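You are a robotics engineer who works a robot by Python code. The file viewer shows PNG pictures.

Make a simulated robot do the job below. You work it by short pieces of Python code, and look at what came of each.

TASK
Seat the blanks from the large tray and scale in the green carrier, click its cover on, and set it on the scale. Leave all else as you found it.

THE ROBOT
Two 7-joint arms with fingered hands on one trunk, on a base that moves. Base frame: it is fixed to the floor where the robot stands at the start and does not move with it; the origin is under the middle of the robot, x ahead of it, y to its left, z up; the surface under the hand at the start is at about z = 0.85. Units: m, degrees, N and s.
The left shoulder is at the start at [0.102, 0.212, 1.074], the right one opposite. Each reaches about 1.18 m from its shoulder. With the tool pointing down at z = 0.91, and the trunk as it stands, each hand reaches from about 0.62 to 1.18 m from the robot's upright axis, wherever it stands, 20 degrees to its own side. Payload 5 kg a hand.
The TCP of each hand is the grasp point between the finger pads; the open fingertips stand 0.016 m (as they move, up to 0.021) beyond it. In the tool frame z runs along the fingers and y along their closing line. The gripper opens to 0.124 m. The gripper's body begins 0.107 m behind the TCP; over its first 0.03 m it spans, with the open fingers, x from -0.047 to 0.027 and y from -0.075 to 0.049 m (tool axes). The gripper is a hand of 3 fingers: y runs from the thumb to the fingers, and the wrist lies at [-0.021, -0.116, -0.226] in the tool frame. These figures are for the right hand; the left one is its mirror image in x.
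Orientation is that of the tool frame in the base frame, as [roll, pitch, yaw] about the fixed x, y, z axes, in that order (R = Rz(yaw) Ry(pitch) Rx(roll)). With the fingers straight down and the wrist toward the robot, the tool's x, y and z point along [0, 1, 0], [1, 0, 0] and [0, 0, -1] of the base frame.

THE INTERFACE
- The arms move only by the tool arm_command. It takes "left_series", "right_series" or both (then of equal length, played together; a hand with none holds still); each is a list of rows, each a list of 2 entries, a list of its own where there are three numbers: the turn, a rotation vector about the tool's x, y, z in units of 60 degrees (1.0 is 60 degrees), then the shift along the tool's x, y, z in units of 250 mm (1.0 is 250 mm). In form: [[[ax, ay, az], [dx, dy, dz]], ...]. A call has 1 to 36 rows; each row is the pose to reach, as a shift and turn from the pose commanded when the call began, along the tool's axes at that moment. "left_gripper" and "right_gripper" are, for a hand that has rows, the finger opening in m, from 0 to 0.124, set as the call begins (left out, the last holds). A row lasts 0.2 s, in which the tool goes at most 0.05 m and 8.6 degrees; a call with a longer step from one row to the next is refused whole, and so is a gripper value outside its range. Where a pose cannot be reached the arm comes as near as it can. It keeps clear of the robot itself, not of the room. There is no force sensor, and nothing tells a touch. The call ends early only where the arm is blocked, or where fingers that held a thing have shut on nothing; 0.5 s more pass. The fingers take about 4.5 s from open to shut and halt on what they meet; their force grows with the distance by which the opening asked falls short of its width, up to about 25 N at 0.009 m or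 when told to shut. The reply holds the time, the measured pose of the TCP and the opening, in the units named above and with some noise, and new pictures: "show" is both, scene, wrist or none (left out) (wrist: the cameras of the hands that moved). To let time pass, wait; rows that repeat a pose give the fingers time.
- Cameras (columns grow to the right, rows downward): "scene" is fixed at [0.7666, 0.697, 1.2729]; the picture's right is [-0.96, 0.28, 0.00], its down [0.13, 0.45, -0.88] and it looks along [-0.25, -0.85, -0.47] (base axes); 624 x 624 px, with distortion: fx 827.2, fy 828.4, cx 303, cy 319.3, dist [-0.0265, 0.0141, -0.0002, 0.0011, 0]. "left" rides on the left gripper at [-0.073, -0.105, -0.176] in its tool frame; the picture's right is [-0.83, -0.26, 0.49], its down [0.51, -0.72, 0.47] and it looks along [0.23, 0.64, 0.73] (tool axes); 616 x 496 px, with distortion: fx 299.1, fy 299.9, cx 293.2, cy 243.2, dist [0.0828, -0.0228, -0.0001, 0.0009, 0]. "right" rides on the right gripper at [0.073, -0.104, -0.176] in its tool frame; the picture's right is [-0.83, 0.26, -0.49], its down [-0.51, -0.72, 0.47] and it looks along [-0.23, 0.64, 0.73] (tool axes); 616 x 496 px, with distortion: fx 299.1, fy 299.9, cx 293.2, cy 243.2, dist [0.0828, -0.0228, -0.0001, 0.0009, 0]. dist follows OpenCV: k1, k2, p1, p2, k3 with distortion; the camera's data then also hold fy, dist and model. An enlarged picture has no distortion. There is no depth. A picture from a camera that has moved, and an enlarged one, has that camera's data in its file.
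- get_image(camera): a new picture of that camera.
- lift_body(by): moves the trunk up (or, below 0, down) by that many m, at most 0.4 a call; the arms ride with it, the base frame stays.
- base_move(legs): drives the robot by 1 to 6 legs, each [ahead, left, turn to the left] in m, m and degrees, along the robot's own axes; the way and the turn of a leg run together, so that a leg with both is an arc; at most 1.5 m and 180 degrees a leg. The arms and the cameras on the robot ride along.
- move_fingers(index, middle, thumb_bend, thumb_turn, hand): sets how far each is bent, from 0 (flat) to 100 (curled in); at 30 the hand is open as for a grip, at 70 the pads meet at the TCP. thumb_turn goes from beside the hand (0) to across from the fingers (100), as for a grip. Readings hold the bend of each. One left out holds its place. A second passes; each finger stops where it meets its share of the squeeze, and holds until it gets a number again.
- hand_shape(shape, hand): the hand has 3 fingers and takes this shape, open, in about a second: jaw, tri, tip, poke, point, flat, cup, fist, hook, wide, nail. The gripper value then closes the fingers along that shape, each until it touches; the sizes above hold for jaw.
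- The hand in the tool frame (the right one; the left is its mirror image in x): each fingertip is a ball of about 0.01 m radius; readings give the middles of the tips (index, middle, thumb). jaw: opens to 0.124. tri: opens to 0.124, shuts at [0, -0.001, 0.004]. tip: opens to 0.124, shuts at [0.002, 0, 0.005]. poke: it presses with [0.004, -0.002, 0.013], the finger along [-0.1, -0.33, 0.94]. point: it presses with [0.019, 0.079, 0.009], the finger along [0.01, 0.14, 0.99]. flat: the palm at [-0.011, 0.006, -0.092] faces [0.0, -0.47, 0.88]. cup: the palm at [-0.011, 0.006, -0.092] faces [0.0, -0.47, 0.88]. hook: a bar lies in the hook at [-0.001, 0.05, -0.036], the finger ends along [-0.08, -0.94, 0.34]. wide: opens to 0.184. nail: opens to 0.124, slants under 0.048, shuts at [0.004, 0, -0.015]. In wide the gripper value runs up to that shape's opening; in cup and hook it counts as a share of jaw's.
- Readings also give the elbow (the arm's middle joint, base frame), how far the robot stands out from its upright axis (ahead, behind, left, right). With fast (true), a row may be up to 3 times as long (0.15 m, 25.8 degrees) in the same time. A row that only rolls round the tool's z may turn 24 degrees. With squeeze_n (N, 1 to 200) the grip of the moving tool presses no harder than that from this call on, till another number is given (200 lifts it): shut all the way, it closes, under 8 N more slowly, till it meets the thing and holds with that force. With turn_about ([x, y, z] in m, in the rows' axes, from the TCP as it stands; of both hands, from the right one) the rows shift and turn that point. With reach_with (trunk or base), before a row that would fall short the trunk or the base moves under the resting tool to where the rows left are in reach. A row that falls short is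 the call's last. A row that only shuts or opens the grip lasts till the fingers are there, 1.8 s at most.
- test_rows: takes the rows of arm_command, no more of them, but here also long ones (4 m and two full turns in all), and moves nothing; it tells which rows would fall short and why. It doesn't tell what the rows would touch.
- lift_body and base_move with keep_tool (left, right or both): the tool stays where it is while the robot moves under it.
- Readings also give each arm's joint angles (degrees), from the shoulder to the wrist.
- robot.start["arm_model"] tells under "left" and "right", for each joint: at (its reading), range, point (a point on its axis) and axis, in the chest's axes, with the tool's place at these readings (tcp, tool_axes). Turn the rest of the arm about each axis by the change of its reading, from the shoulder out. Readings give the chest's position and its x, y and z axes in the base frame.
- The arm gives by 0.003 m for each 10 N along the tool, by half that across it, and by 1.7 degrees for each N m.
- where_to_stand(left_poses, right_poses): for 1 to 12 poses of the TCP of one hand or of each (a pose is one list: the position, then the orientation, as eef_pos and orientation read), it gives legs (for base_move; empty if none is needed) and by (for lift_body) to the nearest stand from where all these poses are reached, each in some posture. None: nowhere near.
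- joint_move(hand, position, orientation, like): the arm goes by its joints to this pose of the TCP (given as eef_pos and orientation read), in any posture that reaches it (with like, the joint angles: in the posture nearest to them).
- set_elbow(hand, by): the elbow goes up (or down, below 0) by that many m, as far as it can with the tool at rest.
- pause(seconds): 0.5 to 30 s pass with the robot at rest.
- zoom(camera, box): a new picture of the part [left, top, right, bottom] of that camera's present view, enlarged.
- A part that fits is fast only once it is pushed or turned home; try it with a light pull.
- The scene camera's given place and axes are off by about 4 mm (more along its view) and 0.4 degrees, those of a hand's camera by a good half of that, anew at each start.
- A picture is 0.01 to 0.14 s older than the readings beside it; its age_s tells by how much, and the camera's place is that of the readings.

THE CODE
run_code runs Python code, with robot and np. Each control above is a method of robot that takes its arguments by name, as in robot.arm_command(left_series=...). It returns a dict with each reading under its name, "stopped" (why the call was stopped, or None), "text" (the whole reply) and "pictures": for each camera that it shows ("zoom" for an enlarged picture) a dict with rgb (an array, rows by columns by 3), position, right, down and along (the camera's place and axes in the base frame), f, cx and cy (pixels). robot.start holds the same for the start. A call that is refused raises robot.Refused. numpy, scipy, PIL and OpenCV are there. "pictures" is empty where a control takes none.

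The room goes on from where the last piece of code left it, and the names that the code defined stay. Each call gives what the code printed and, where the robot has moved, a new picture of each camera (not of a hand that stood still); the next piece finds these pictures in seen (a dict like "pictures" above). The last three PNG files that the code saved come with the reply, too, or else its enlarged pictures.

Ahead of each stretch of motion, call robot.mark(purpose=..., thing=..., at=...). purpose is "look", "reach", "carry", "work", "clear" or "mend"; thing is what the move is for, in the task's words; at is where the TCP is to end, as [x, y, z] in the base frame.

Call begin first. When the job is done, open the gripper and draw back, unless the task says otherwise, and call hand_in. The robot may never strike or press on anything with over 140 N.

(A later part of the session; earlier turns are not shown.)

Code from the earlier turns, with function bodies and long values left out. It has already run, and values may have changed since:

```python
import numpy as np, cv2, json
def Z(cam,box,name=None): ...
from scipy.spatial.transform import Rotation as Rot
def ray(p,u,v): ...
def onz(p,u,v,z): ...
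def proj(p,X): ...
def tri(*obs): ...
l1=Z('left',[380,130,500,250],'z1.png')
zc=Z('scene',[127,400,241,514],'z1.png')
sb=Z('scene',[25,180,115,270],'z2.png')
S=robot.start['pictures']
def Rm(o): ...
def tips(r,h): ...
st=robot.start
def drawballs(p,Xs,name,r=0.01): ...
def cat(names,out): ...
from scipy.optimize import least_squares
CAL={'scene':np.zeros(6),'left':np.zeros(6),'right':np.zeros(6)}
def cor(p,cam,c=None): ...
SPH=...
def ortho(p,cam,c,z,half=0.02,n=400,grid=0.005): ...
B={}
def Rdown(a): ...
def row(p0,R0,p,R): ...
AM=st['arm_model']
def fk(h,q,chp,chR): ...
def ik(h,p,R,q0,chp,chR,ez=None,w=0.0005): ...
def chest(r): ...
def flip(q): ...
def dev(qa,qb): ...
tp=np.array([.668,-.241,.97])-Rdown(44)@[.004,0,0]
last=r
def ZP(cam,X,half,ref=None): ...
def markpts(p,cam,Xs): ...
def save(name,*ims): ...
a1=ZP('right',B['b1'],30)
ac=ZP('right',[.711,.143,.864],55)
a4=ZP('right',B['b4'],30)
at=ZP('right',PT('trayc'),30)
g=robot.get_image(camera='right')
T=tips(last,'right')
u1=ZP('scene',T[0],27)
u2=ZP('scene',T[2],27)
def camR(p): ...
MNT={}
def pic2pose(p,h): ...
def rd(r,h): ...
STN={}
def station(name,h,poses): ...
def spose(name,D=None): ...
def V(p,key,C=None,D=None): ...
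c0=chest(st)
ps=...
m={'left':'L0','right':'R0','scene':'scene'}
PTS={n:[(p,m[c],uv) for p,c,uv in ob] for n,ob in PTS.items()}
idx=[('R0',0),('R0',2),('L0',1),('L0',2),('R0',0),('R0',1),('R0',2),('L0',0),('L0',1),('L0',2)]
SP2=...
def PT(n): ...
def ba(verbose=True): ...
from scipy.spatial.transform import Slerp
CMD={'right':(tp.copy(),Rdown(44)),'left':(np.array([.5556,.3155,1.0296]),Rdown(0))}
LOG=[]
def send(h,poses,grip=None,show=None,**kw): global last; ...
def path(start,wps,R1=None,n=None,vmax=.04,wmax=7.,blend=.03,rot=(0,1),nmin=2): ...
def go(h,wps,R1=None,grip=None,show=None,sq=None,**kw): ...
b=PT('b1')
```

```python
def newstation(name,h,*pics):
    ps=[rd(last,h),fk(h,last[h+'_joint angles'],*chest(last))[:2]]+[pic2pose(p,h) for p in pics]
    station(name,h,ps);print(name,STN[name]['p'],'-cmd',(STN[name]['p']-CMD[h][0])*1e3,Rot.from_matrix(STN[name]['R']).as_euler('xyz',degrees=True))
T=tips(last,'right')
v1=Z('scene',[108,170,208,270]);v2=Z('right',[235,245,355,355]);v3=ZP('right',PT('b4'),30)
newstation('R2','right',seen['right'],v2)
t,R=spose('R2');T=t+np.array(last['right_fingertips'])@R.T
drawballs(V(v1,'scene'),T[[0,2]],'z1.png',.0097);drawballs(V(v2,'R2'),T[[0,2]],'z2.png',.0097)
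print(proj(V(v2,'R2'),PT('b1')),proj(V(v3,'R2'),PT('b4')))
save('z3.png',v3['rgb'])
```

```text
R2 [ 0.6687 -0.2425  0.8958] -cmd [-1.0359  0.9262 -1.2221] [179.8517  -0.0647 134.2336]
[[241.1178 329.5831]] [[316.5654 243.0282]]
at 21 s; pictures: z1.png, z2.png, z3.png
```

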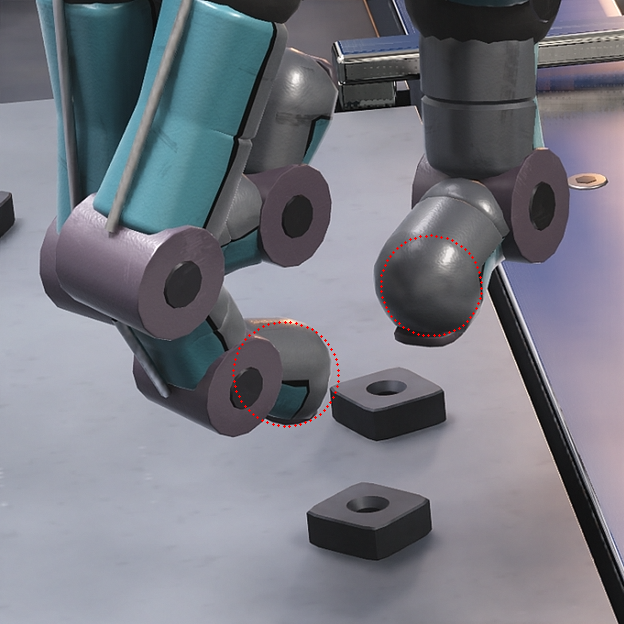

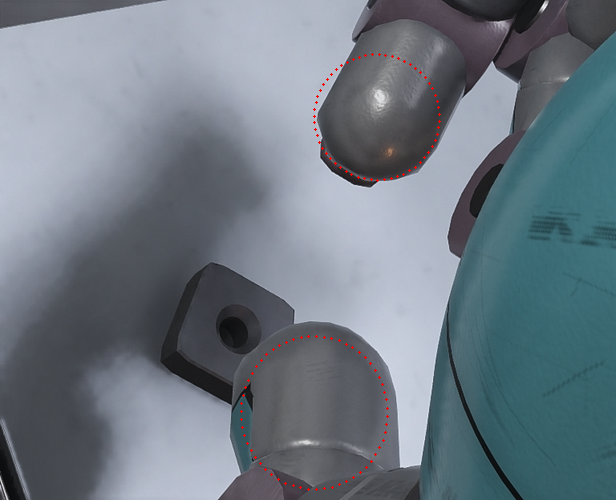

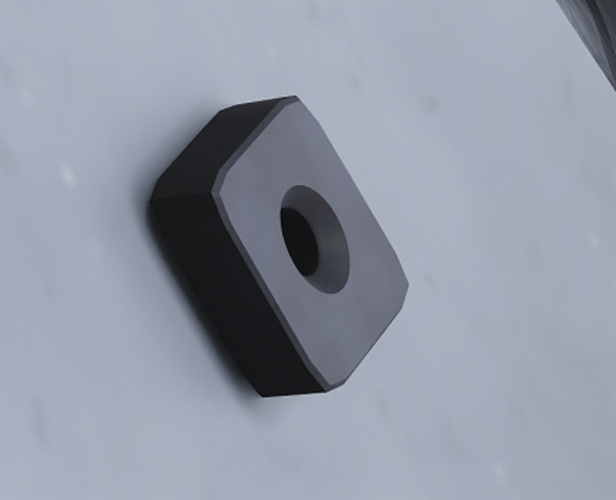

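```python
PTS['b1'].append((v2,'R2',(238,329)));PTS['b4'].append((v3,'R2',(315,240)))
ba(False)
w1=Z('scene',[160,193,204,237]);w2=Z('scene',[124,207,168,251]);w3=Z('right',[286,245,342,290])
save('z1.png',w1['rgb'],w2['rgb']);save('z2.png',w3['rgb'])
t,R=spose('R2')
def totool(X):return (X-t)@R
def onplane(q,uv,X0,n):
    o,d=ray(q,*uv);return o+d*((X0-o)@n)/(d@n)
print('thumb pin',totool(tri((V(v1,'scene'),543,207),(V(seen['right'],'R2'),277,370))[0]))
print('index pin',totool(onplane(V(v1,'scene'),(247,387),t+R@[.0175,0,0],R[:,0])))
print('thumb nail',totool(onplane(V(v1,'scene'),(412,342),t+R@[.003,0,0],R[:,0])))
print('index nail',totool(onplane(V(v2,'R2'),(343,179),t+R@[.0057,0,0],R[:,0])))
print(totool(PT('b1')),PT('b1'),PT('trayc'))
```

```text
scene [ 0.203  -0.1474  0.2418] [-1.2985 -0.0447  5.9304]
left [ 0.0153  0.0014 -0.0582] [2.1773 0.6376 1.0989]
right [ 0.134  -0.2243  0.0762] [-1.9865 -3.0261  1.2439]
R0 [ 0.0082  0.0263 -0.0028] [-0.783   0.3297 -0.125 ]
L0 [-0.0041 -0.0101  0.0277] [-0.0364  0.285   0.0922]
R1 [ 0.0094 -0.0011 -0.0063] [ 0.2626 -0.0785  0.0427]
R2 [ 0.0057  0.0062 -0.0084] [ 0.1512 -0.1328  0.0228]
[0.0094 0.011 ]
thumb pin [ 0.012  -0.0509 -0.0246]
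index pin [ 0.0175  0.0484 -0.0226]
thumb nail [ 0.003  -0.0177 -0.006 ]
index nail [ 0.0057  0.0147 -0.0089]
[0.003  0.     0.0218] [ 0.6668 -0.2404  0.874 ] [ 0.6281 -0.1763  0.8669]
at 21 s; pictures: z1.png, z2.png
```

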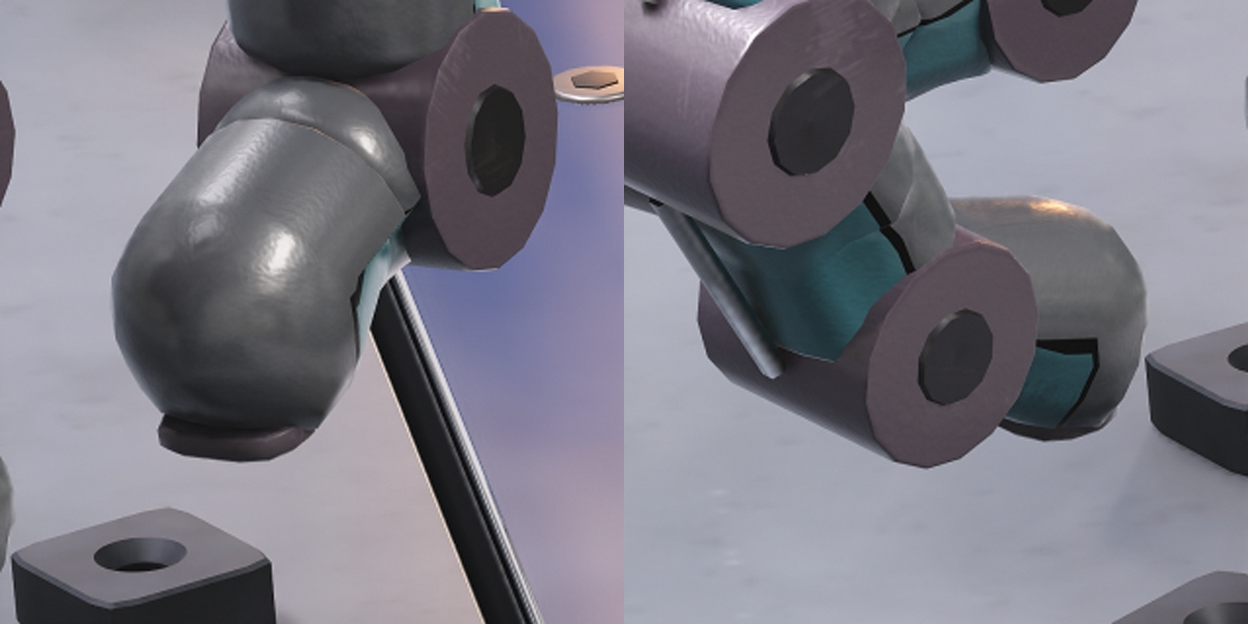

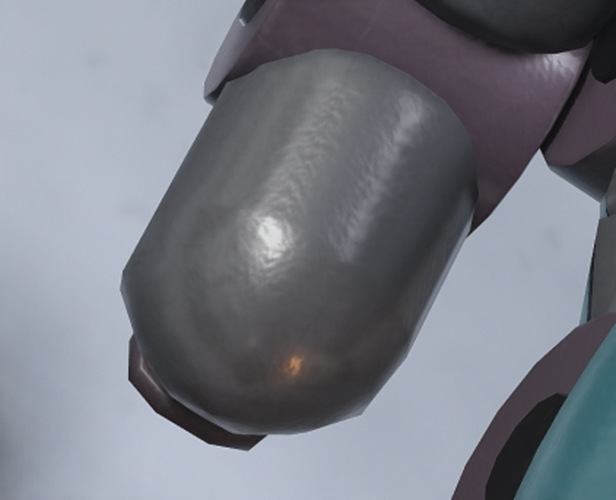

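```python
p=CMD['right'][0]+R@[-.0012,0,0];p[2]=.8645
r=go('right',[p],vmax=.012)
x1=Z('scene',[125,205,205,285]);x2=Z('right',[260,255,350,335])
newstation('R3','right',seen['right'],x2)
save('z1.png',x1['rgb'],markpts(V(x2,'R3',{'right':np.zeros(6)}),'right',PT('b1')))
```

```text
t=22.0 cmd [ 0.6705 -0.2443  0.8645] err [-0.1  1.1  0.3] fk [-0.8 -0.4 -0.8] [179.9, 0.0, 134.2] w 0.0277 tips [[0.0057, 0.0241, -0.0145], [-0.0131, -0.0046, -0.0573], [0.0028, -0.0247, -0.0154]] q [116.5, 60.4, -122.0, 108.6, 75.6, -26.0, 10.4] el [0.319, -0.6136, 1.2977]
R3 [ 0.6694 -0.243   0.8729] -cmd [-1.0973  1.2961  8.3635] [179.8668  -0.026  134.2589]
at 22 s; pictures: scene, right, z1.png
```

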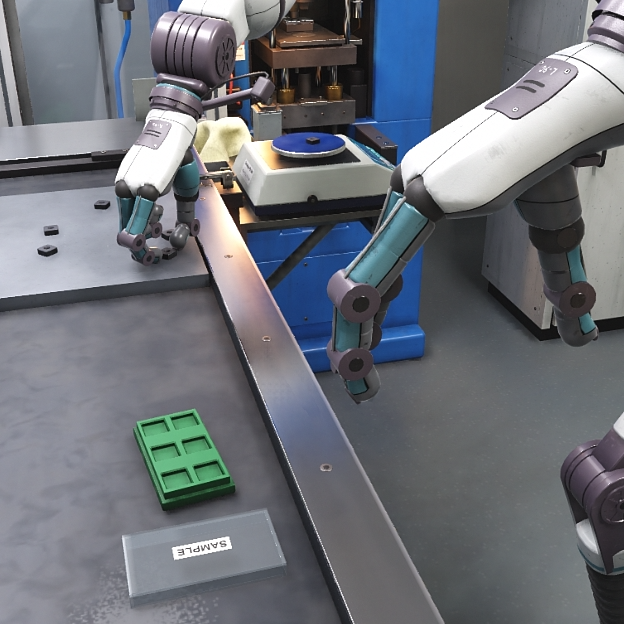

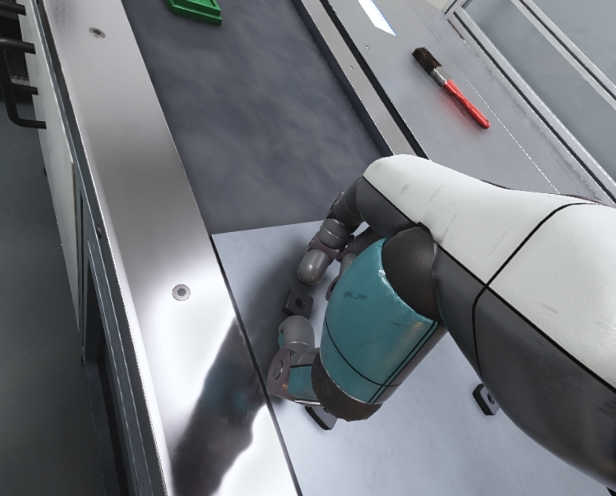

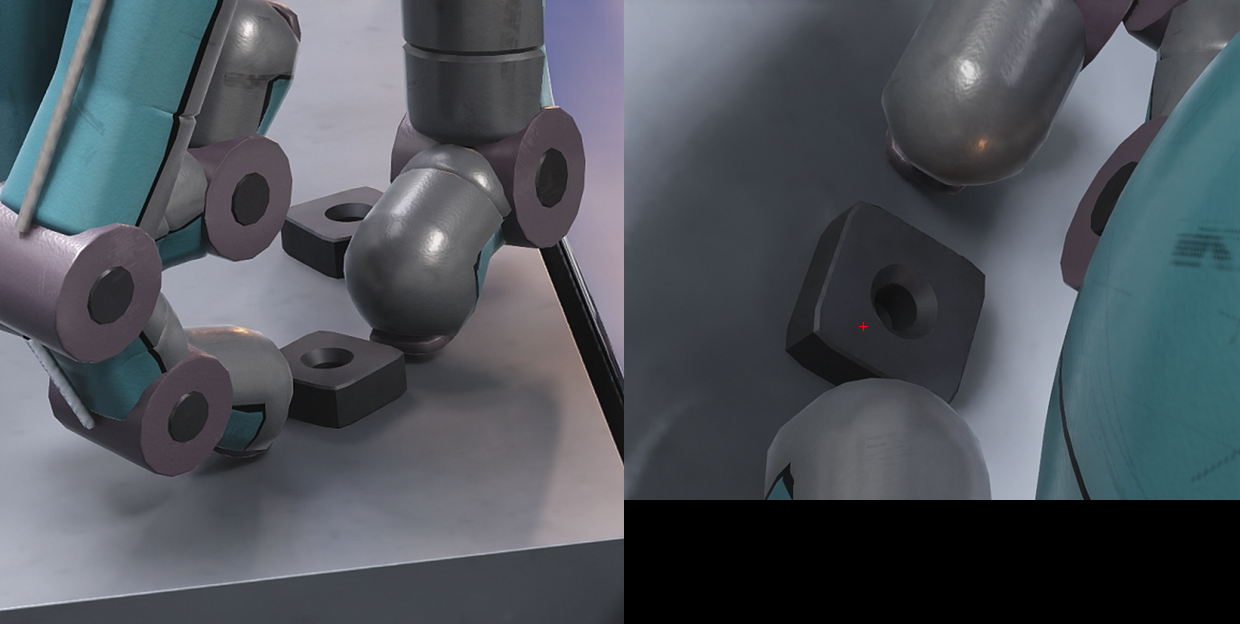

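```python
newstation('R3','right',seen['right'],x2)
t,R=spose('R3');print(totool(PT('b1')),proj(V(x2,'R3'),PT('b1')))
PTS['b1'].append((x2,'R3',(280,301)))
p=CMD['right'][0]-[0,0,.0007]
r=send('right',[(p,CMD['right'][1])]*5,grip=0,squeeze_n=5)
x3=Z('scene',[140,220,190,270]);x4=Z('right',[260,255,350,335])
save('z1.png',x3['rgb'],x4['rgb'])
```

```text
R3 [ 0.6696 -0.2433  0.8651] -cmd [-0.9397  0.9765  0.6172] [179.8881  -0.0117 134.2621]
[ 0.004   0.     -0.0089] [[272.6414 300.533 ]]
t=24.0 cmd [ 0.6705 -0.2443  0.8638] err [-0.3  1.1  1. ] fk [-0.7  0.   0.3] [179.9, 0.0, 134.2] w 0.0112 tips [[0.006, 0.0145, -0.0133], [-0.0125, -0.0044, -0.0684], [0.0031, -0.0193, -0.0171]] q [116.5, 60.4, -122.0, 108.6, 75.6, -25.9, 10.5] el [0.3165, -0.6144, 1.2955]
at 24 s; pictures: scene, right, z1.png
```

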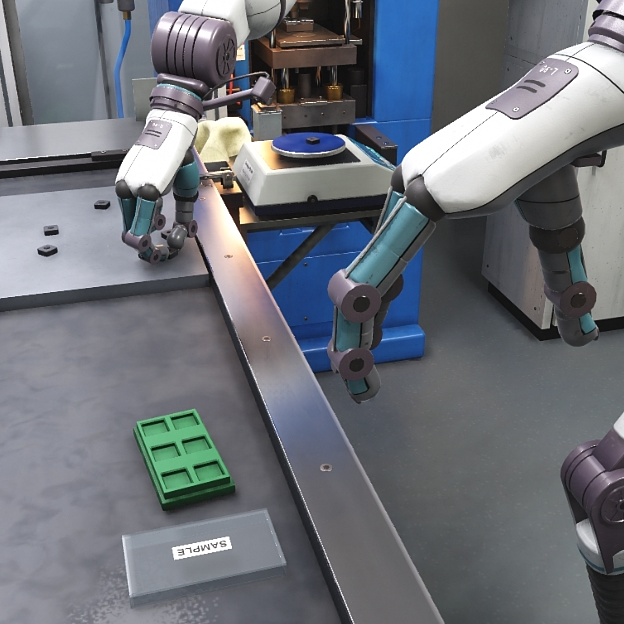

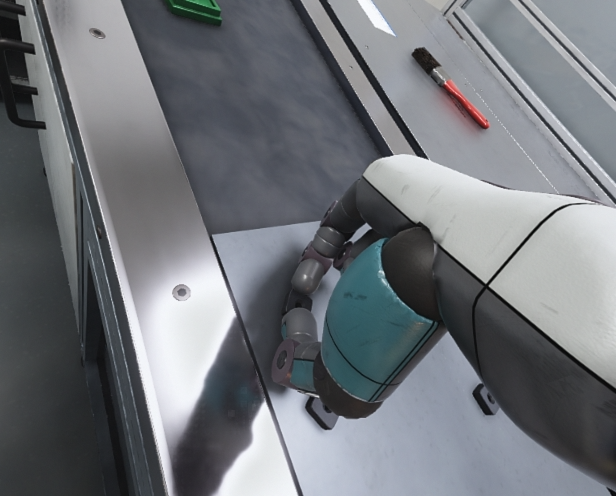

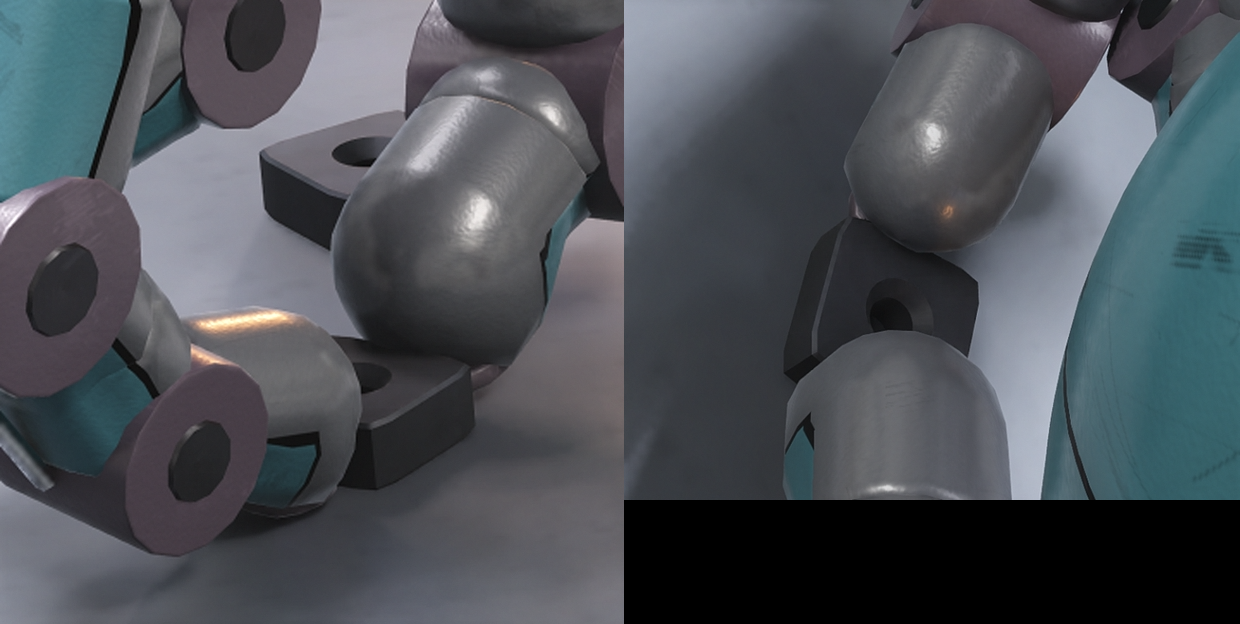

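```python
robot.mark(purpose='carry',thing='blank',at=[0.724,0.146,0.863])
p,Rc=CMD['right']
r=send('right',[(p+[0,0,z],Rc) for z in (.004,.011,.019,.027,.035,.04)])
x5=Z('scene',[135,185,195,245]);x6=Z('right',[272,277,328,322])
save('z1.png',x5['rgb'],x6['rgb'])
```

```text
t=25.6 cmd [ 0.6705 -0.2443  0.9038] err [-0.2  0.7  0.8] fk [-0.5 -1.4  0.7] [179.9, 0.1, 134.2] w 0.01 tips [[0.006, 0.0145, -0.0133], [-0.0135, -0.0044, -0.069], [0.0026, -0.0193, -0.0167]] q [120.3, 61.9, -121.4, 110.6, 79.4, -29.3, 8.4] el [0.3092, -0.62, 1.3127]
at 26 s; pictures: scene, right, z1.png
```

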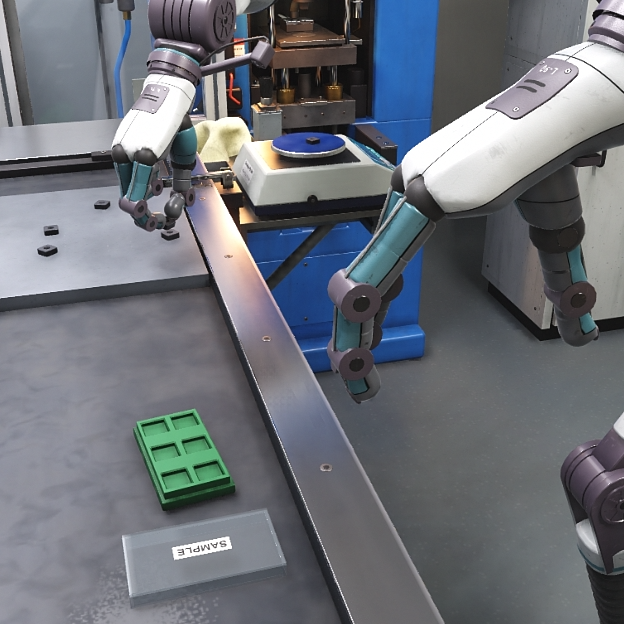

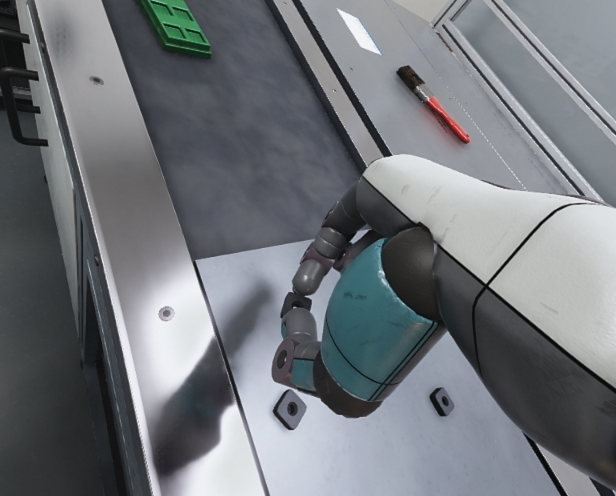

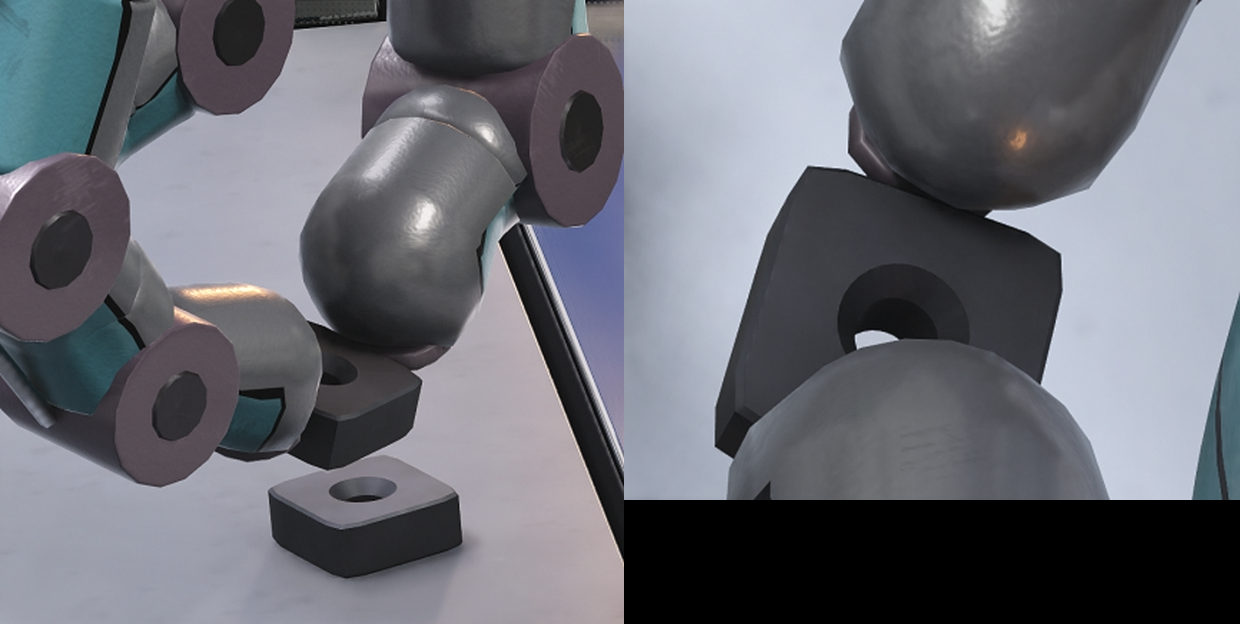

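```python
newstation('R4','right',seen['right'],x6)
HB=.007;CT=.00845
def corner(sx,sy,top=True):return np.array([sx*CT,sy*CT,-.0004 if top else -HB])
def blank_lines():
    ring=[]
    for k in range(4):
        c,s=np.cos(k*np.pi/2),np.sin(k*np.pi/2)
        for x,y in [(.009,.006),(CT,CT),(.006,.009)]:ring.append([c*x-s*y,s*x+c*y])
    ring=np.array(ring+ring[:1]);t=np.linspace(0,2*np.pi,25)
    L=[np.c_[ring,np.full(13,-.0004)],np.c_[ring,np.full(13,-HB)],np.c_[.0042*np.cos(t),.0042*np.sin(t),0*t]]
    L+=[np.array([corner(a,b),corner(a,b,False)]) for a in(1,-1) for b in(1,-1)]
    return L
def bright(im,g=.6):return (255*(im/255.)**g).astype(np.uint8)
def drawl(q,lines,t,R,im=None,col=(255,0,0)):
    im=q['rgb'].copy() if im is None else im
    for l in lines:
        uv=proj(q,t+l@R.T);cv2.polylines(im,[np.round(uv*16).astype(np.int32)],False,col,1,cv2.LINE_AA,4)
    return im
def fitpose(obs,t0,R0):
    def f(x):
        R=R0@Rot.from_rotvec(x[:3]).as_matrix();r=[]
        for q,X,uv in obs:
            o,d=ray(q,*uv);r+=list(np.cross(t0+x[3:]+R@X-o,d))
        return np.array(r)*1e3
    s=least_squares(f,np.zeros(6));print('res mm',np.round(np.linalg.norm(s.fun.reshape(-1,3),axis=1),2))
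    return t0+s.x[3:],R0@Rot.from_rotvec(s.x[:3]).as_matrix()
t,R=spose('R4');qs,qh=V(x5,'scene'),V(x6,'R4')
tb,Rb=fitpose([(qs,corner(1,1),(337,423)),(qs,corner(1,1,0),(330,469)),(qs,corner(1,-1),(422,379)),(qs,corner(1,-1,0),(413,428)),(qh,corner(1,1),(184,166)),(qh,corner(-1,1),(437,254)),(qh,corner(1,-1),(109,412)),(qh,corner(1,-1,0),(91,446)),(qh,np.zeros(3),(279,325))],t,R)
print(totool(tb),Rot.from_matrix(R.T@Rb).as_euler('xyz',degrees=True),Rot.from_matrix(Rb).as_euler('xyz',degrees=True))
save('z1.png',drawl(qs,blank_lines(),tb,Rb,bright(x5['rgb'])),drawl(qh,blank_lines(),tb,Rb,bright(x6['rgb'])))
```

```text
R4 [ 0.6701 -0.244   0.9054] -cmd [-0.4356  0.3093  1.6126] [179.8262   0.0132 134.2556]
res mm [4.72 4.74 4.9  4.82 2.99 2.56 2.21 3.64 0.81]
[ 0.0043 -0.0029 -0.0071] [ -7.5012 -57.6695   6.1647] [172.1731  57.6635 127.8157]
at 26 s; pictures: z1.png
```

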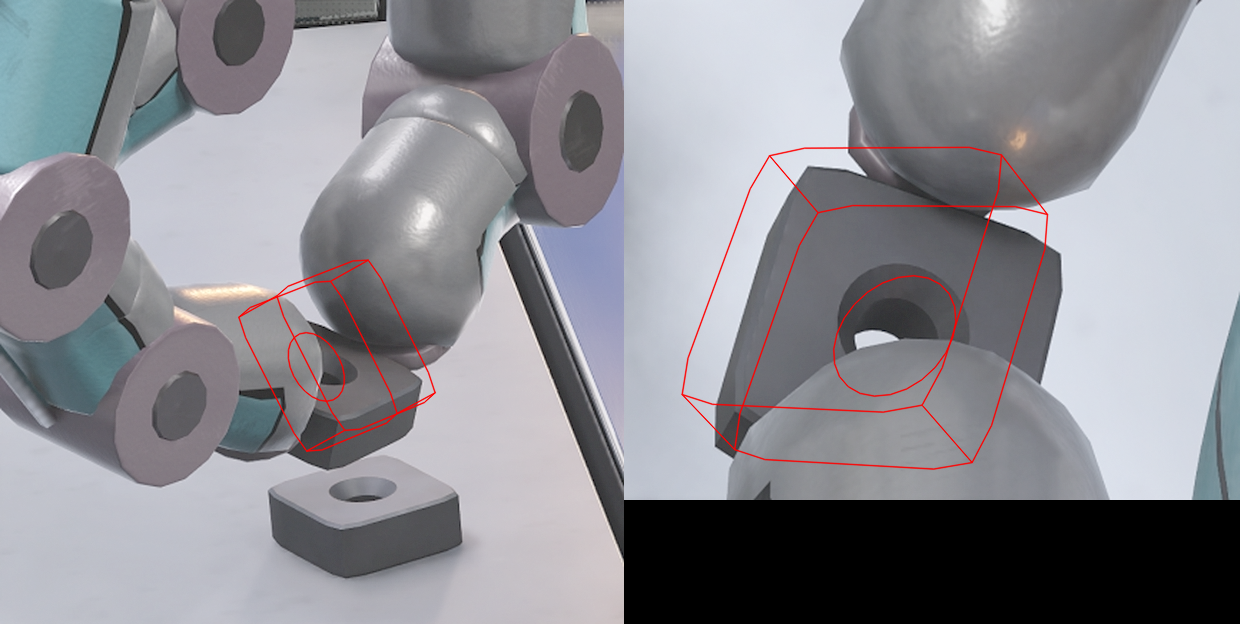

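```python
def corner(sx,sy,top=True):return np.array([sx*CT,sy*CT,.0004 if top else HB])
def blank_lines():
    ring=[]
    for k in range(4):
        c,s=np.cos(k*np.pi/2),np.sin(k*np.pi/2)
        for x,y in [(.009,.006),(CT,CT),(.006,.009)]:ring.append([c*x-s*y,s*x+c*y])
    ring=np.array(ring+ring[:1]);t=np.linspace(0,2*np.pi,25)
    L=[np.c_[ring,np.full(13,.0004)],np.c_[ring,np.full(13,HB)],np.c_[.0042*np.cos(t),.0042*np.sin(t),0*t]]
    L+=[np.array([corner(a,b),corner(a,b,False)]) for a in(1,-1) for b in(1,-1)]
    return L
tb,Rb=fitpose([(qs,corner(1,1),(337,423)),(qs,corner(1,1,0),(330,469)),(qs,corner(1,-1),(422,379)),(qs,corner(1,-1,0),(413,428)),(qh,corner(1,1),(184,166)),(qh,corner(-1,1),(437,254)),(qh,corner(1,-1),(109,412)),(qh,corner(1,-1,0),(91,446)),(qh,np.zeros(3),(279,325))],t,R)
print(totool(tb),Rot.from_matrix(R.T@Rb).as_euler('xyz',degrees=True),Rot.from_matrix(Rb).as_euler('xyz',degrees=True))
save('z1.png',drawl(qs,blank_lines(),tb,Rb,bright(x5['rgb'])),drawl(qh,blank_lines(),tb,Rb,bright(x6['rgb'])))
x7=Z('right',[272,277,328,322]);save('z2.png',bright(x7['rgb']),bright(x6['rgb']))
```

```text
res mm [0.7  0.7  0.69 0.69 0.62 0.67 0.29 0.62 0.5 ]
[ 0.0045 -0.0027 -0.0075] [ -2.3441 -15.1178  -2.5616] [177.4767  15.1386 136.7705]
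at 26 s; pictures: z1.png, z2.png
```

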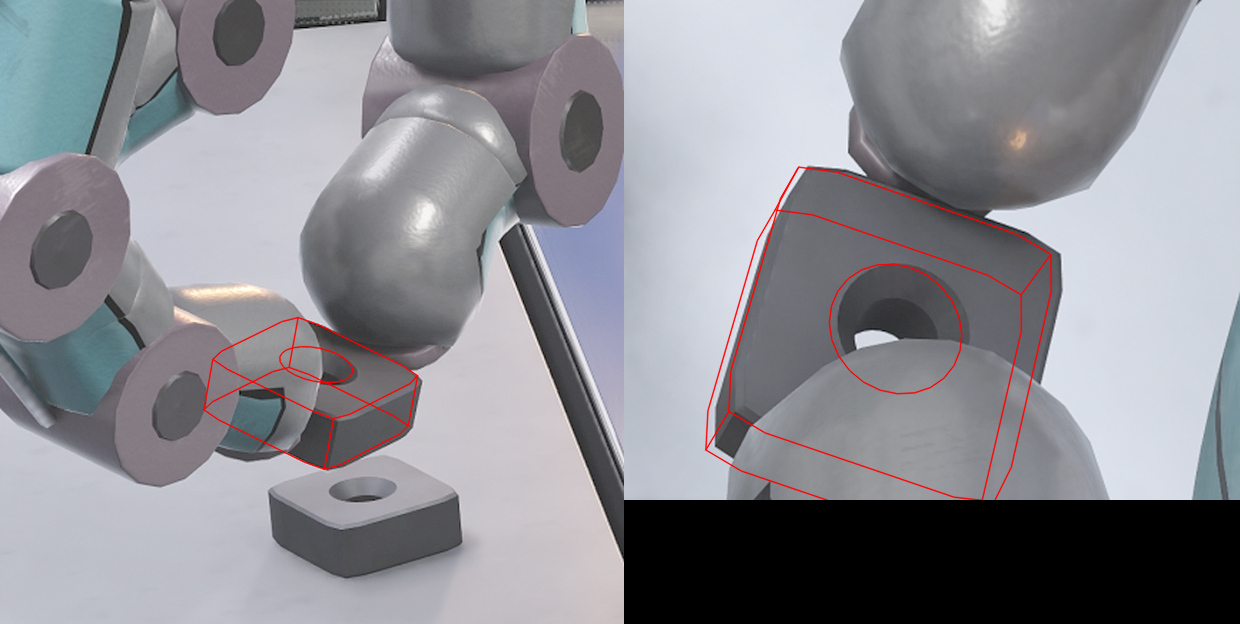

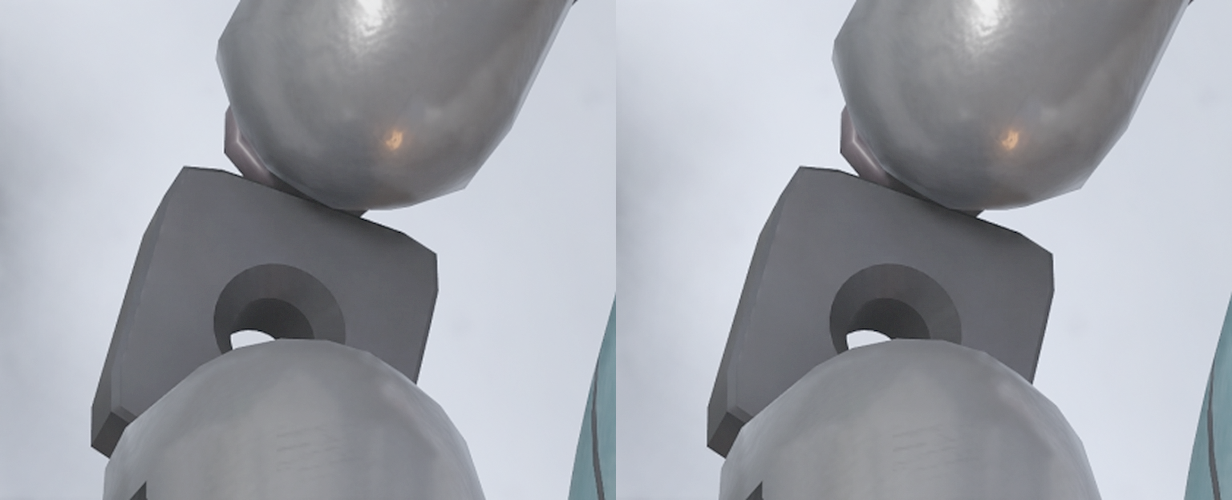

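```python
cc=np.array([PT('car%d'%i) for i in range(4)])
CAR=cc.mean(0);v=(cc[3]+cc[2]-cc[0]-cc[1]);CY=np.degrees(np.arctan2(v[1],v[0]));print(CAR,CY)
# carrier frame: like a tool frame, y along the long axis, z down, origin at the middle of the top
def rect(cx,cy,hx,hy,z):return np.array([[cx+a*hx,cy+b*hy,z] for a,b in[(1,1),(1,-1),(-1,-1),(-1,1),(1,1)]])
PX,PY=.01285,.0359
def car_lines():return [rect(0,0,.0257,.0495,0)]+[rect(a*PX,b*PY,.0106,.0106,0) for a in(1,-1) for b in(-1,0,1)]
def pocket(a,b):return CAR+Rdown(CY)@[a*PX,b*PY,0]   # a=+1: near row
save('z2.png',drawl(V(zc,'scene'),car_lines(),CAR,Rdown(CY)),drawl(V(l1,'L0'),car_lines(),CAR,Rdown(CY)))
inh_t,inh_R=totool(tb),R.T@Rb
Rt=Rdown(CY)@inh_R.T
tgt=pocket(-1,0)+[0,0,HB+.012]-Rt@inh_t
print(tgt,Rot.from_matrix(Rt).as_euler('xyz',degrees=True))
robot.mark(purpose='carry',thing='blank',at=list(map(float,tgt-[0,0,.013])))
r=go('right',[tgt+[0,-.02,.03],tgt],Rt,vmax=.032,rot=(0,.9))
y1=ZP('left',pocket(-1,0)+[0,0,.01],50,S['left']);y2=Z('right',[245,255,355,355]);y3=Z('scene',[120,390,244,514])
save('z1.png',bright(y1['rgb'],.8),bright(y2['rgb'],.8),y3['rgb'])
```

```text
[0.7107 0.1447 0.8658] 95.76539641835492
[0.7258 0.1484 0.8763] [-176.8842  -14.9809 -177.5171]
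t=29.4 cmd [0.7258 0.1484 0.8763] err [0.3 0.  0.3] fk [ 0.3 -0.4 -0.2] [-176.8, -14.8, -177.6] w 0.01 tips [[0.006, 0.0145, -0.0133], [-0.0135, -0.0044, -0.069], [0.0026, -0.0193, -0.0167]] q [103.2, 11.1, -101.4, 63.1, 124.7, -60.0, -49.6] el [0.5252, -0.2673, 1.2157]
at 29 s; pictures: scene, right, z2.png, z1.png
```

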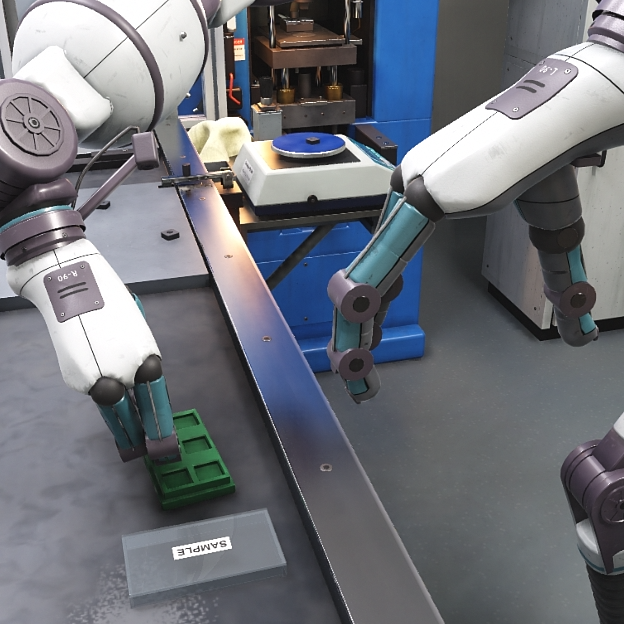

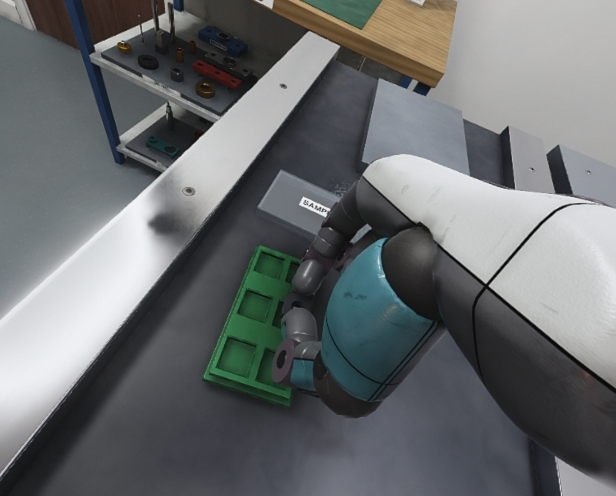

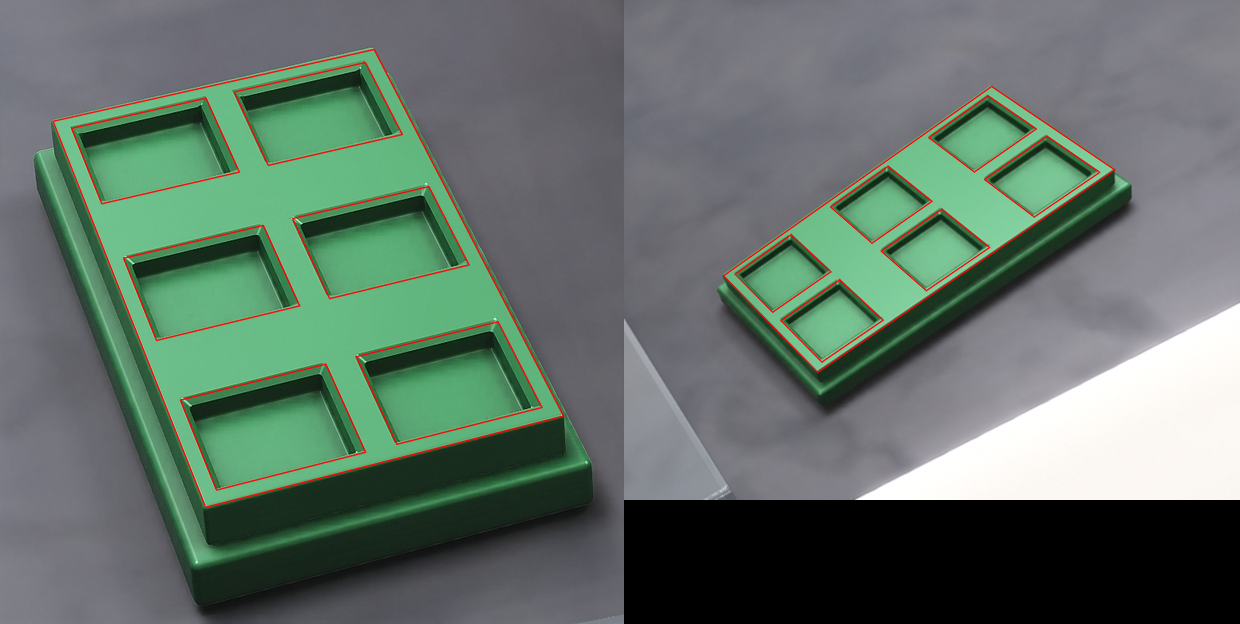

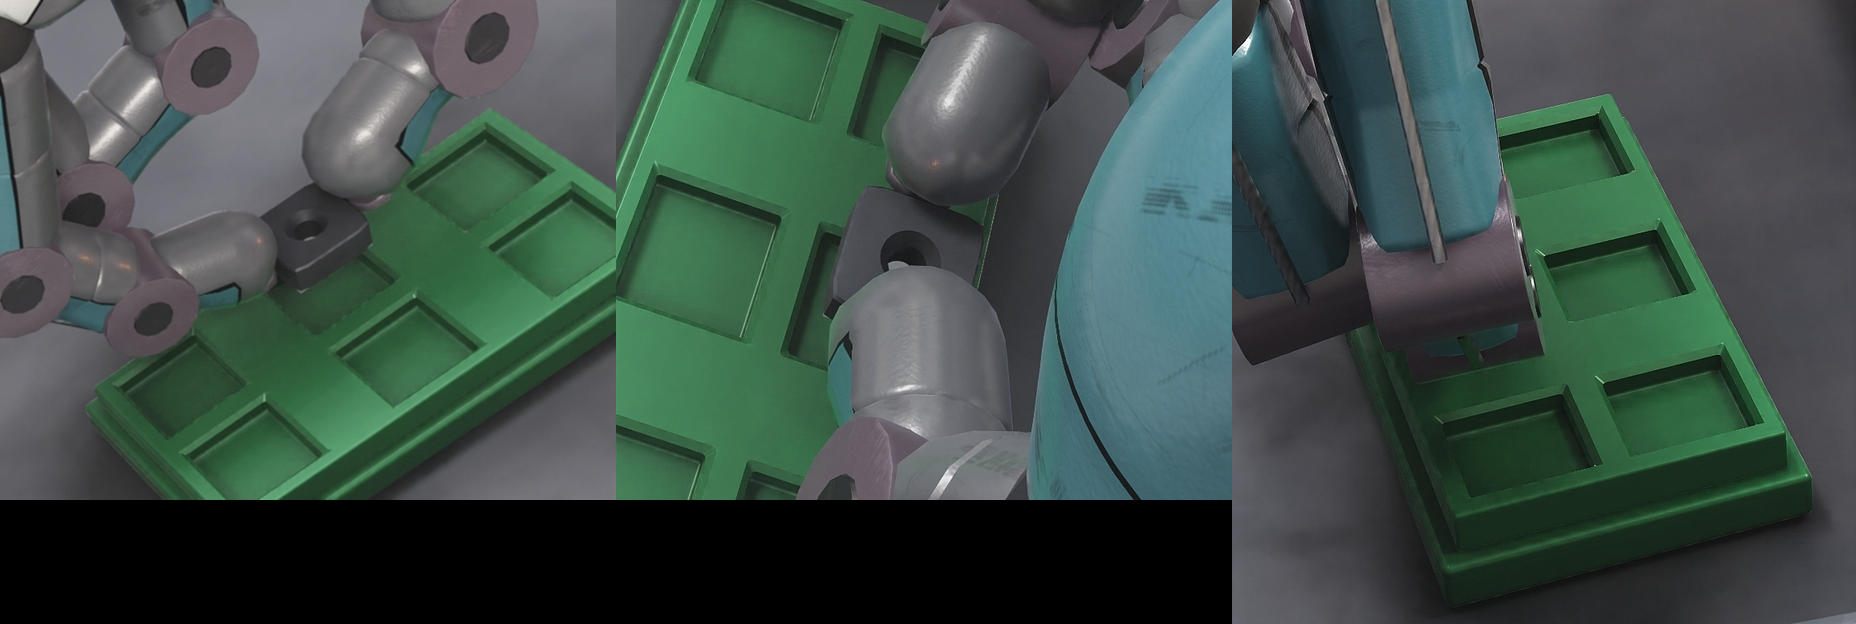

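```python
def pc(a,b,sx,sy):return CAR+Rdown(CY)@[a*PX+sx*.0106,b*PY+sy*.0106,0]
def align(name,p,obs):
    # shift a station so that known world points fall on the picked pixels
    def f(x):
        STN[name]['d']=np.r_[0,0,0,x];q=V(p,name);r=list(x/.0008)
        for X,uv in obs:
            o,d=ray(q,*uv);r+=list(np.cross(X-o,d)/.0002)
        return np.array(r)
    s=least_squares(f,np.zeros(3),x_scale=.001);f(s.x)
    print(name,'shift',s.x*1e3,'res',np.round(np.linalg.norm(s.fun[3:].reshape(-1,3),axis=1)*.2,2))
station('L1','left',[rd(l[2],'left') for l in LOG]+[pic2pose(y1,'left')]);print(STN['L1'])
newstation('R5','right',seen['right'],y2)
align('L1',y1,[(pc(1,0,-1,1),(331,349)),(pc(1,0,-1,-1),(416,291)),(pc(1,0,1,-1),(485,344)),(pc(1,0,1,1),(395,406)),(cc[0],(489,109)),(cc[3],(95,384)),(pc(1,1,-1,-1),(266,394)),(pc(1,1,1,-1),(330,452))])
align('R5',y2,[(pc(1,0,1,1),(39,163)),(pc(1,0,-1,1),(175,210)),(pc(1,0,-1,-1),(133,345)),(pc(1,1,1,-1),(72,84)),(pc(1,1,-1,-1),(208,127)),(pc(-1,1,1,-1),(230,136)),(pc(-1,0,1,1),(201,220)),(pc(-1,0,1,-1),(164,354)),(pc(-1,-1,1,1),(132,460))])
t,R=spose('R5');ql,qh=V(y1,'L1'),V(y2,'R5')
O=np.zeros(3)
tb,Rb=fitpose([(ql,O,(303,224)),(ql,corner(1,1),(297,273)),(ql,corner(1,1,0),(303,291)),(ql,corner(1,-1),(367,221)),(ql,corner(1,-1,0),(372,241)),(ql,corner(-1,-1),(314,181)),(qh,corner(1,1),(250,186)),(qh,corner(-1,1),(365,223)),(qh,corner(1,-1,0),(208,313)),(qh,O,(295,258))],t,Rdown(CY))
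print('in hand',totool(tb),Rot.from_matrix(R.T@Rb).as_euler('xyz',degrees=True))
print('vs pocket',(tb+Rb@[0,0,HB]-pocket(-1,0))@Rdown(CY)*1e3,Rot.from_matrix(Rdown(CY).T@Rb).as_euler('xyz',degrees=True))
y4=ZP('left',tb,25,S['left']);y5=Z('right',[272,277,328,322])
save('z1.png',*[drawl(q,car_lines(),CAR,Rdown(CY),drawl(q,blank_lines(),tb,Rb,bright(q['rgb'])),(255,255,0)) for q in (V(y4,'L1'),V(y5,'R5'))])
save('z2.png',bright(y4['rgb']),bright(y5['rgb']))
```

```text
{'h': 'left', 'p': array([0.5555, 0.3154, 1.0308]), 'R': array([[ 0.0001,  1.    ,  0.0019],
       [ 1.    , -0.0001,  0.0017],
       [ 0.0017,  0.0019, -1.    ]]), 'n': 6, 'd': array([0., 0., 0., 0., 0., 0.])}
R5 [0.7255 0.1481 0.8767] -cmd [-0.2627 -0.2516  0.3533] [-176.8543  -14.8065 -177.4647]
L1 shift [-1.1909  0.6372 -0.0626] res [0.69 0.58 0.37 0.41 0.21 0.7  0.37 0.16]
R5 shift [ 0.6001  0.3116 -0.0918] res [0.12 0.22 0.11 0.46 0.85 0.13 0.58 0.15 0.33]
res mm [0.34 0.26 0.3  0.16 0.1  0.1  0.21 0.03 0.22 0.04]
in hand [ 0.0039 -0.0019 -0.0071] [ -1.6687 -14.6008  -3.5447]
vs pocket [ -0.8002   0.7341 -11.6674] [ 0.4604  0.3815 -0.9893]
at 29 s; pictures: z1.png, z2.png
```

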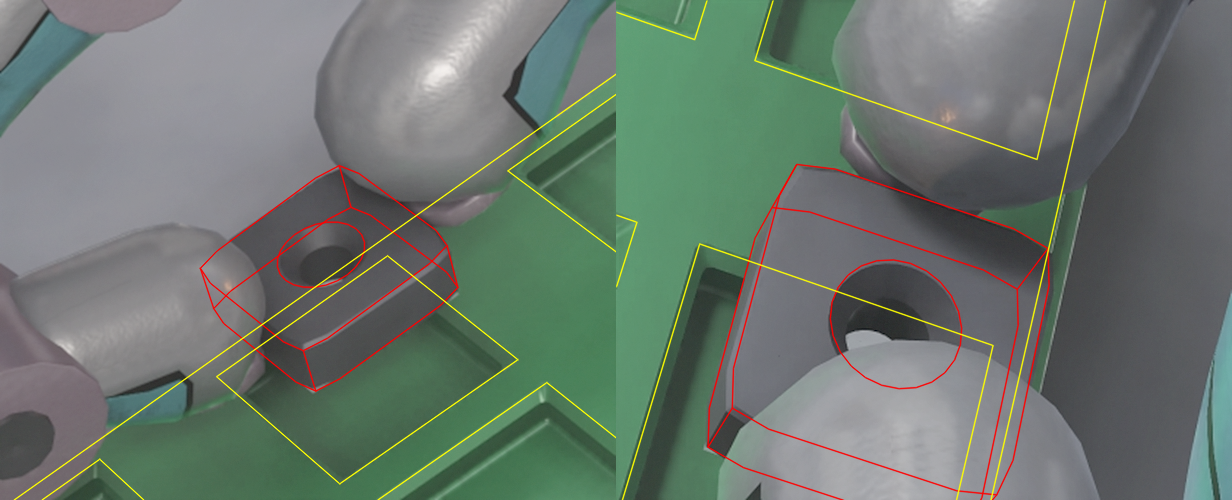

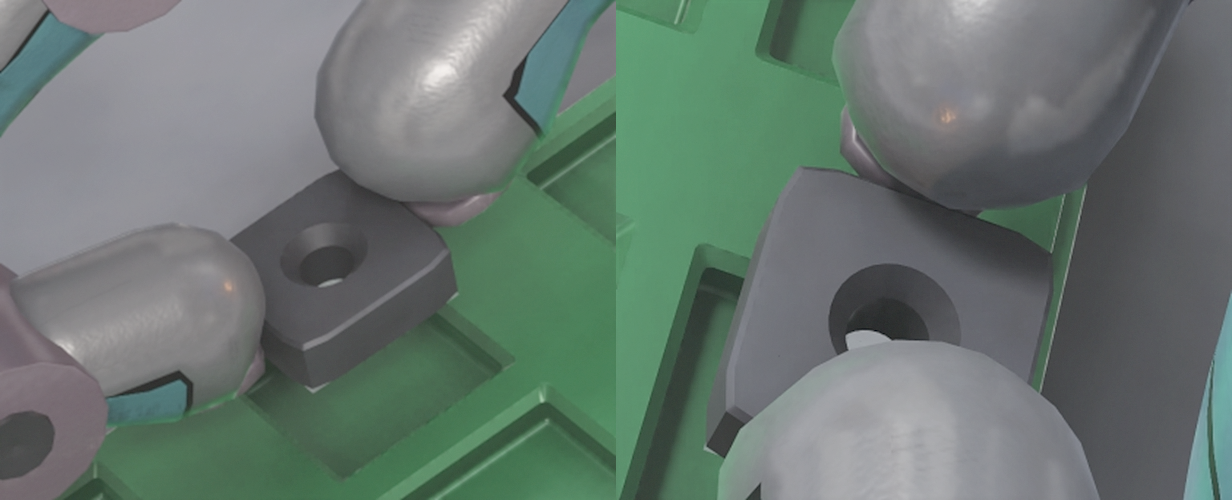

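```python
def corrected(tb,Rb,goal,Rg,frac=1):
    dR=Rg@Rb.T
    p,Rc=CMD['right'];bot=tb+Rb@[0,0,HB]
    return goal+dR@(p-bot),dR@Rc
p,Rn=corrected(tb,Rb,pocket(-1,0)-[0,0,.0012],Rdown(CY))
r=go('right',[p],Rn,vmax=.005)
y6=ZP('left',pocket(-1,0),30,S['left']);y7=Z('right',[265,270,335,330])
save('z1.png',bright(y6['rgb']),bright(y7['rgb']))
```

```text
t=30.4 cmd [0.7251 0.1475 0.8635] err [-0.1  0.6  1.2] fk [ 0.1 -0.8 -0. ] [-177.3, -14.5, -178.1] w 0.01 tips [[0.006, 0.0145, -0.0133], [-0.0135, -0.0044, -0.069], [0.0026, -0.0193, -0.0167]] q [102.1, 11.5, -101.2, 63.3, 124.0, -58.7, -49.5] el [0.5262, -0.2745, 1.2049]
at 30 s; pictures: scene, right, z1.png
```

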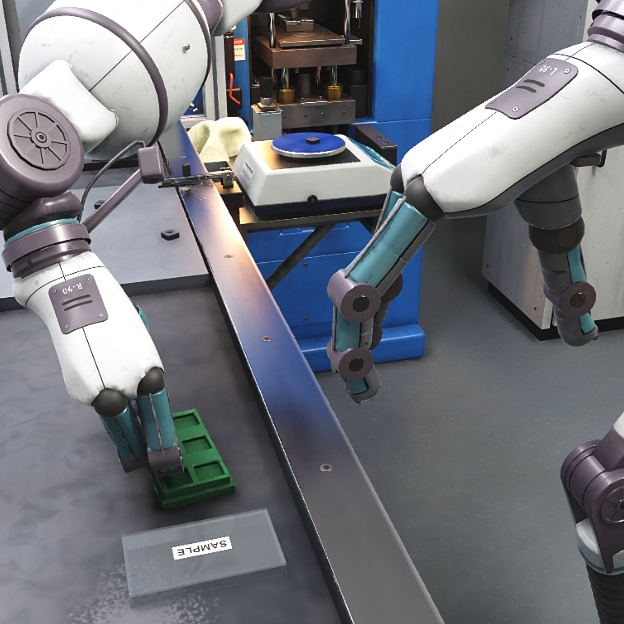

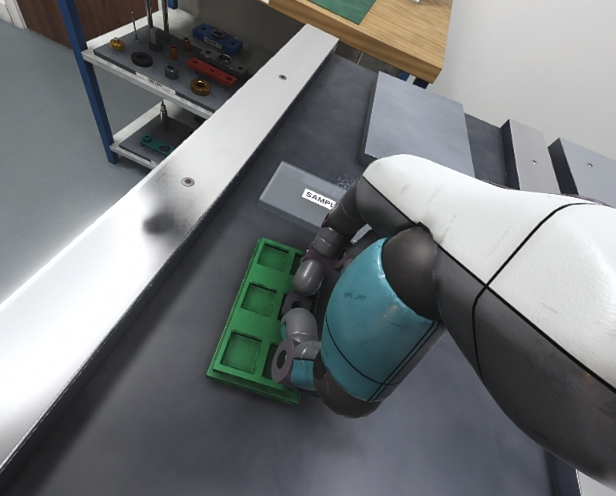

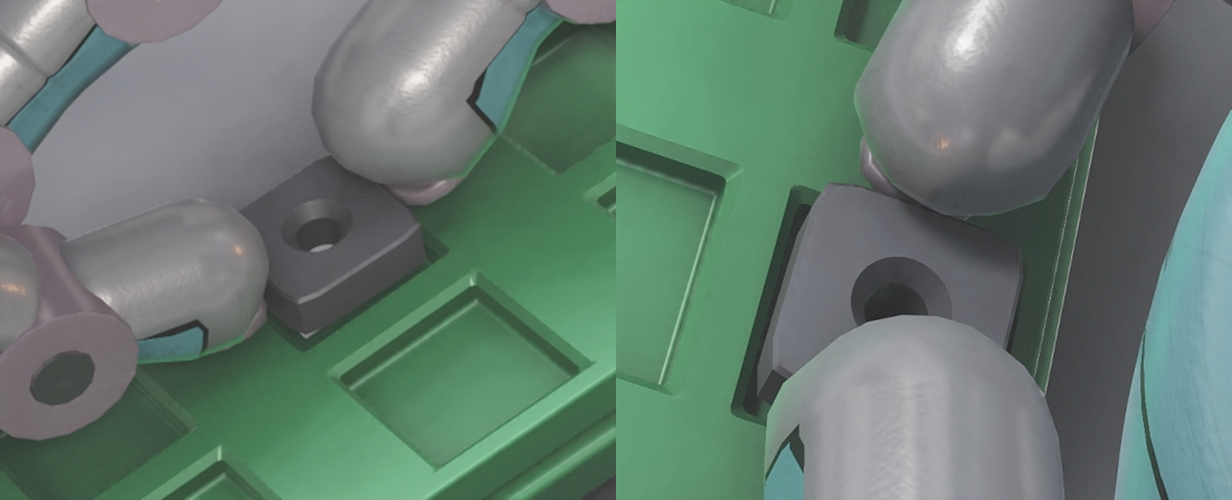

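```python
robot.mark(purpose='clear',thing='blank',at=list(map(float,CMD['right'][0]+[0,0,.02])))
r=send('right',[CMD['right']]*2,grip=.022)
y6=ZP('left',pocket(-1,0),30,S['left']);y7=Z('right',[265,270,335,330])
save('z1.png',bright(y6['rgb']),bright(y7['rgb']))
```

```text
t=31.9 cmd [0.7251 0.1475 0.8635] err [-0.   0.4  1.3] fk [ 0.2 -0.9 -0. ] [-177.3, -14.5, -178.1] w 0.0211 tips [[0.005, 0.0213, -0.0141], [-0.0125, -0.0051, -0.0569], [0.0022, -0.023, -0.016]] q [102.1, 11.5, -101.2, 63.3, 124.0, -58.7, -49.6] el [0.526, -0.2733, 1.2054]
at 32 s; pictures: scene, right, z1.png
```

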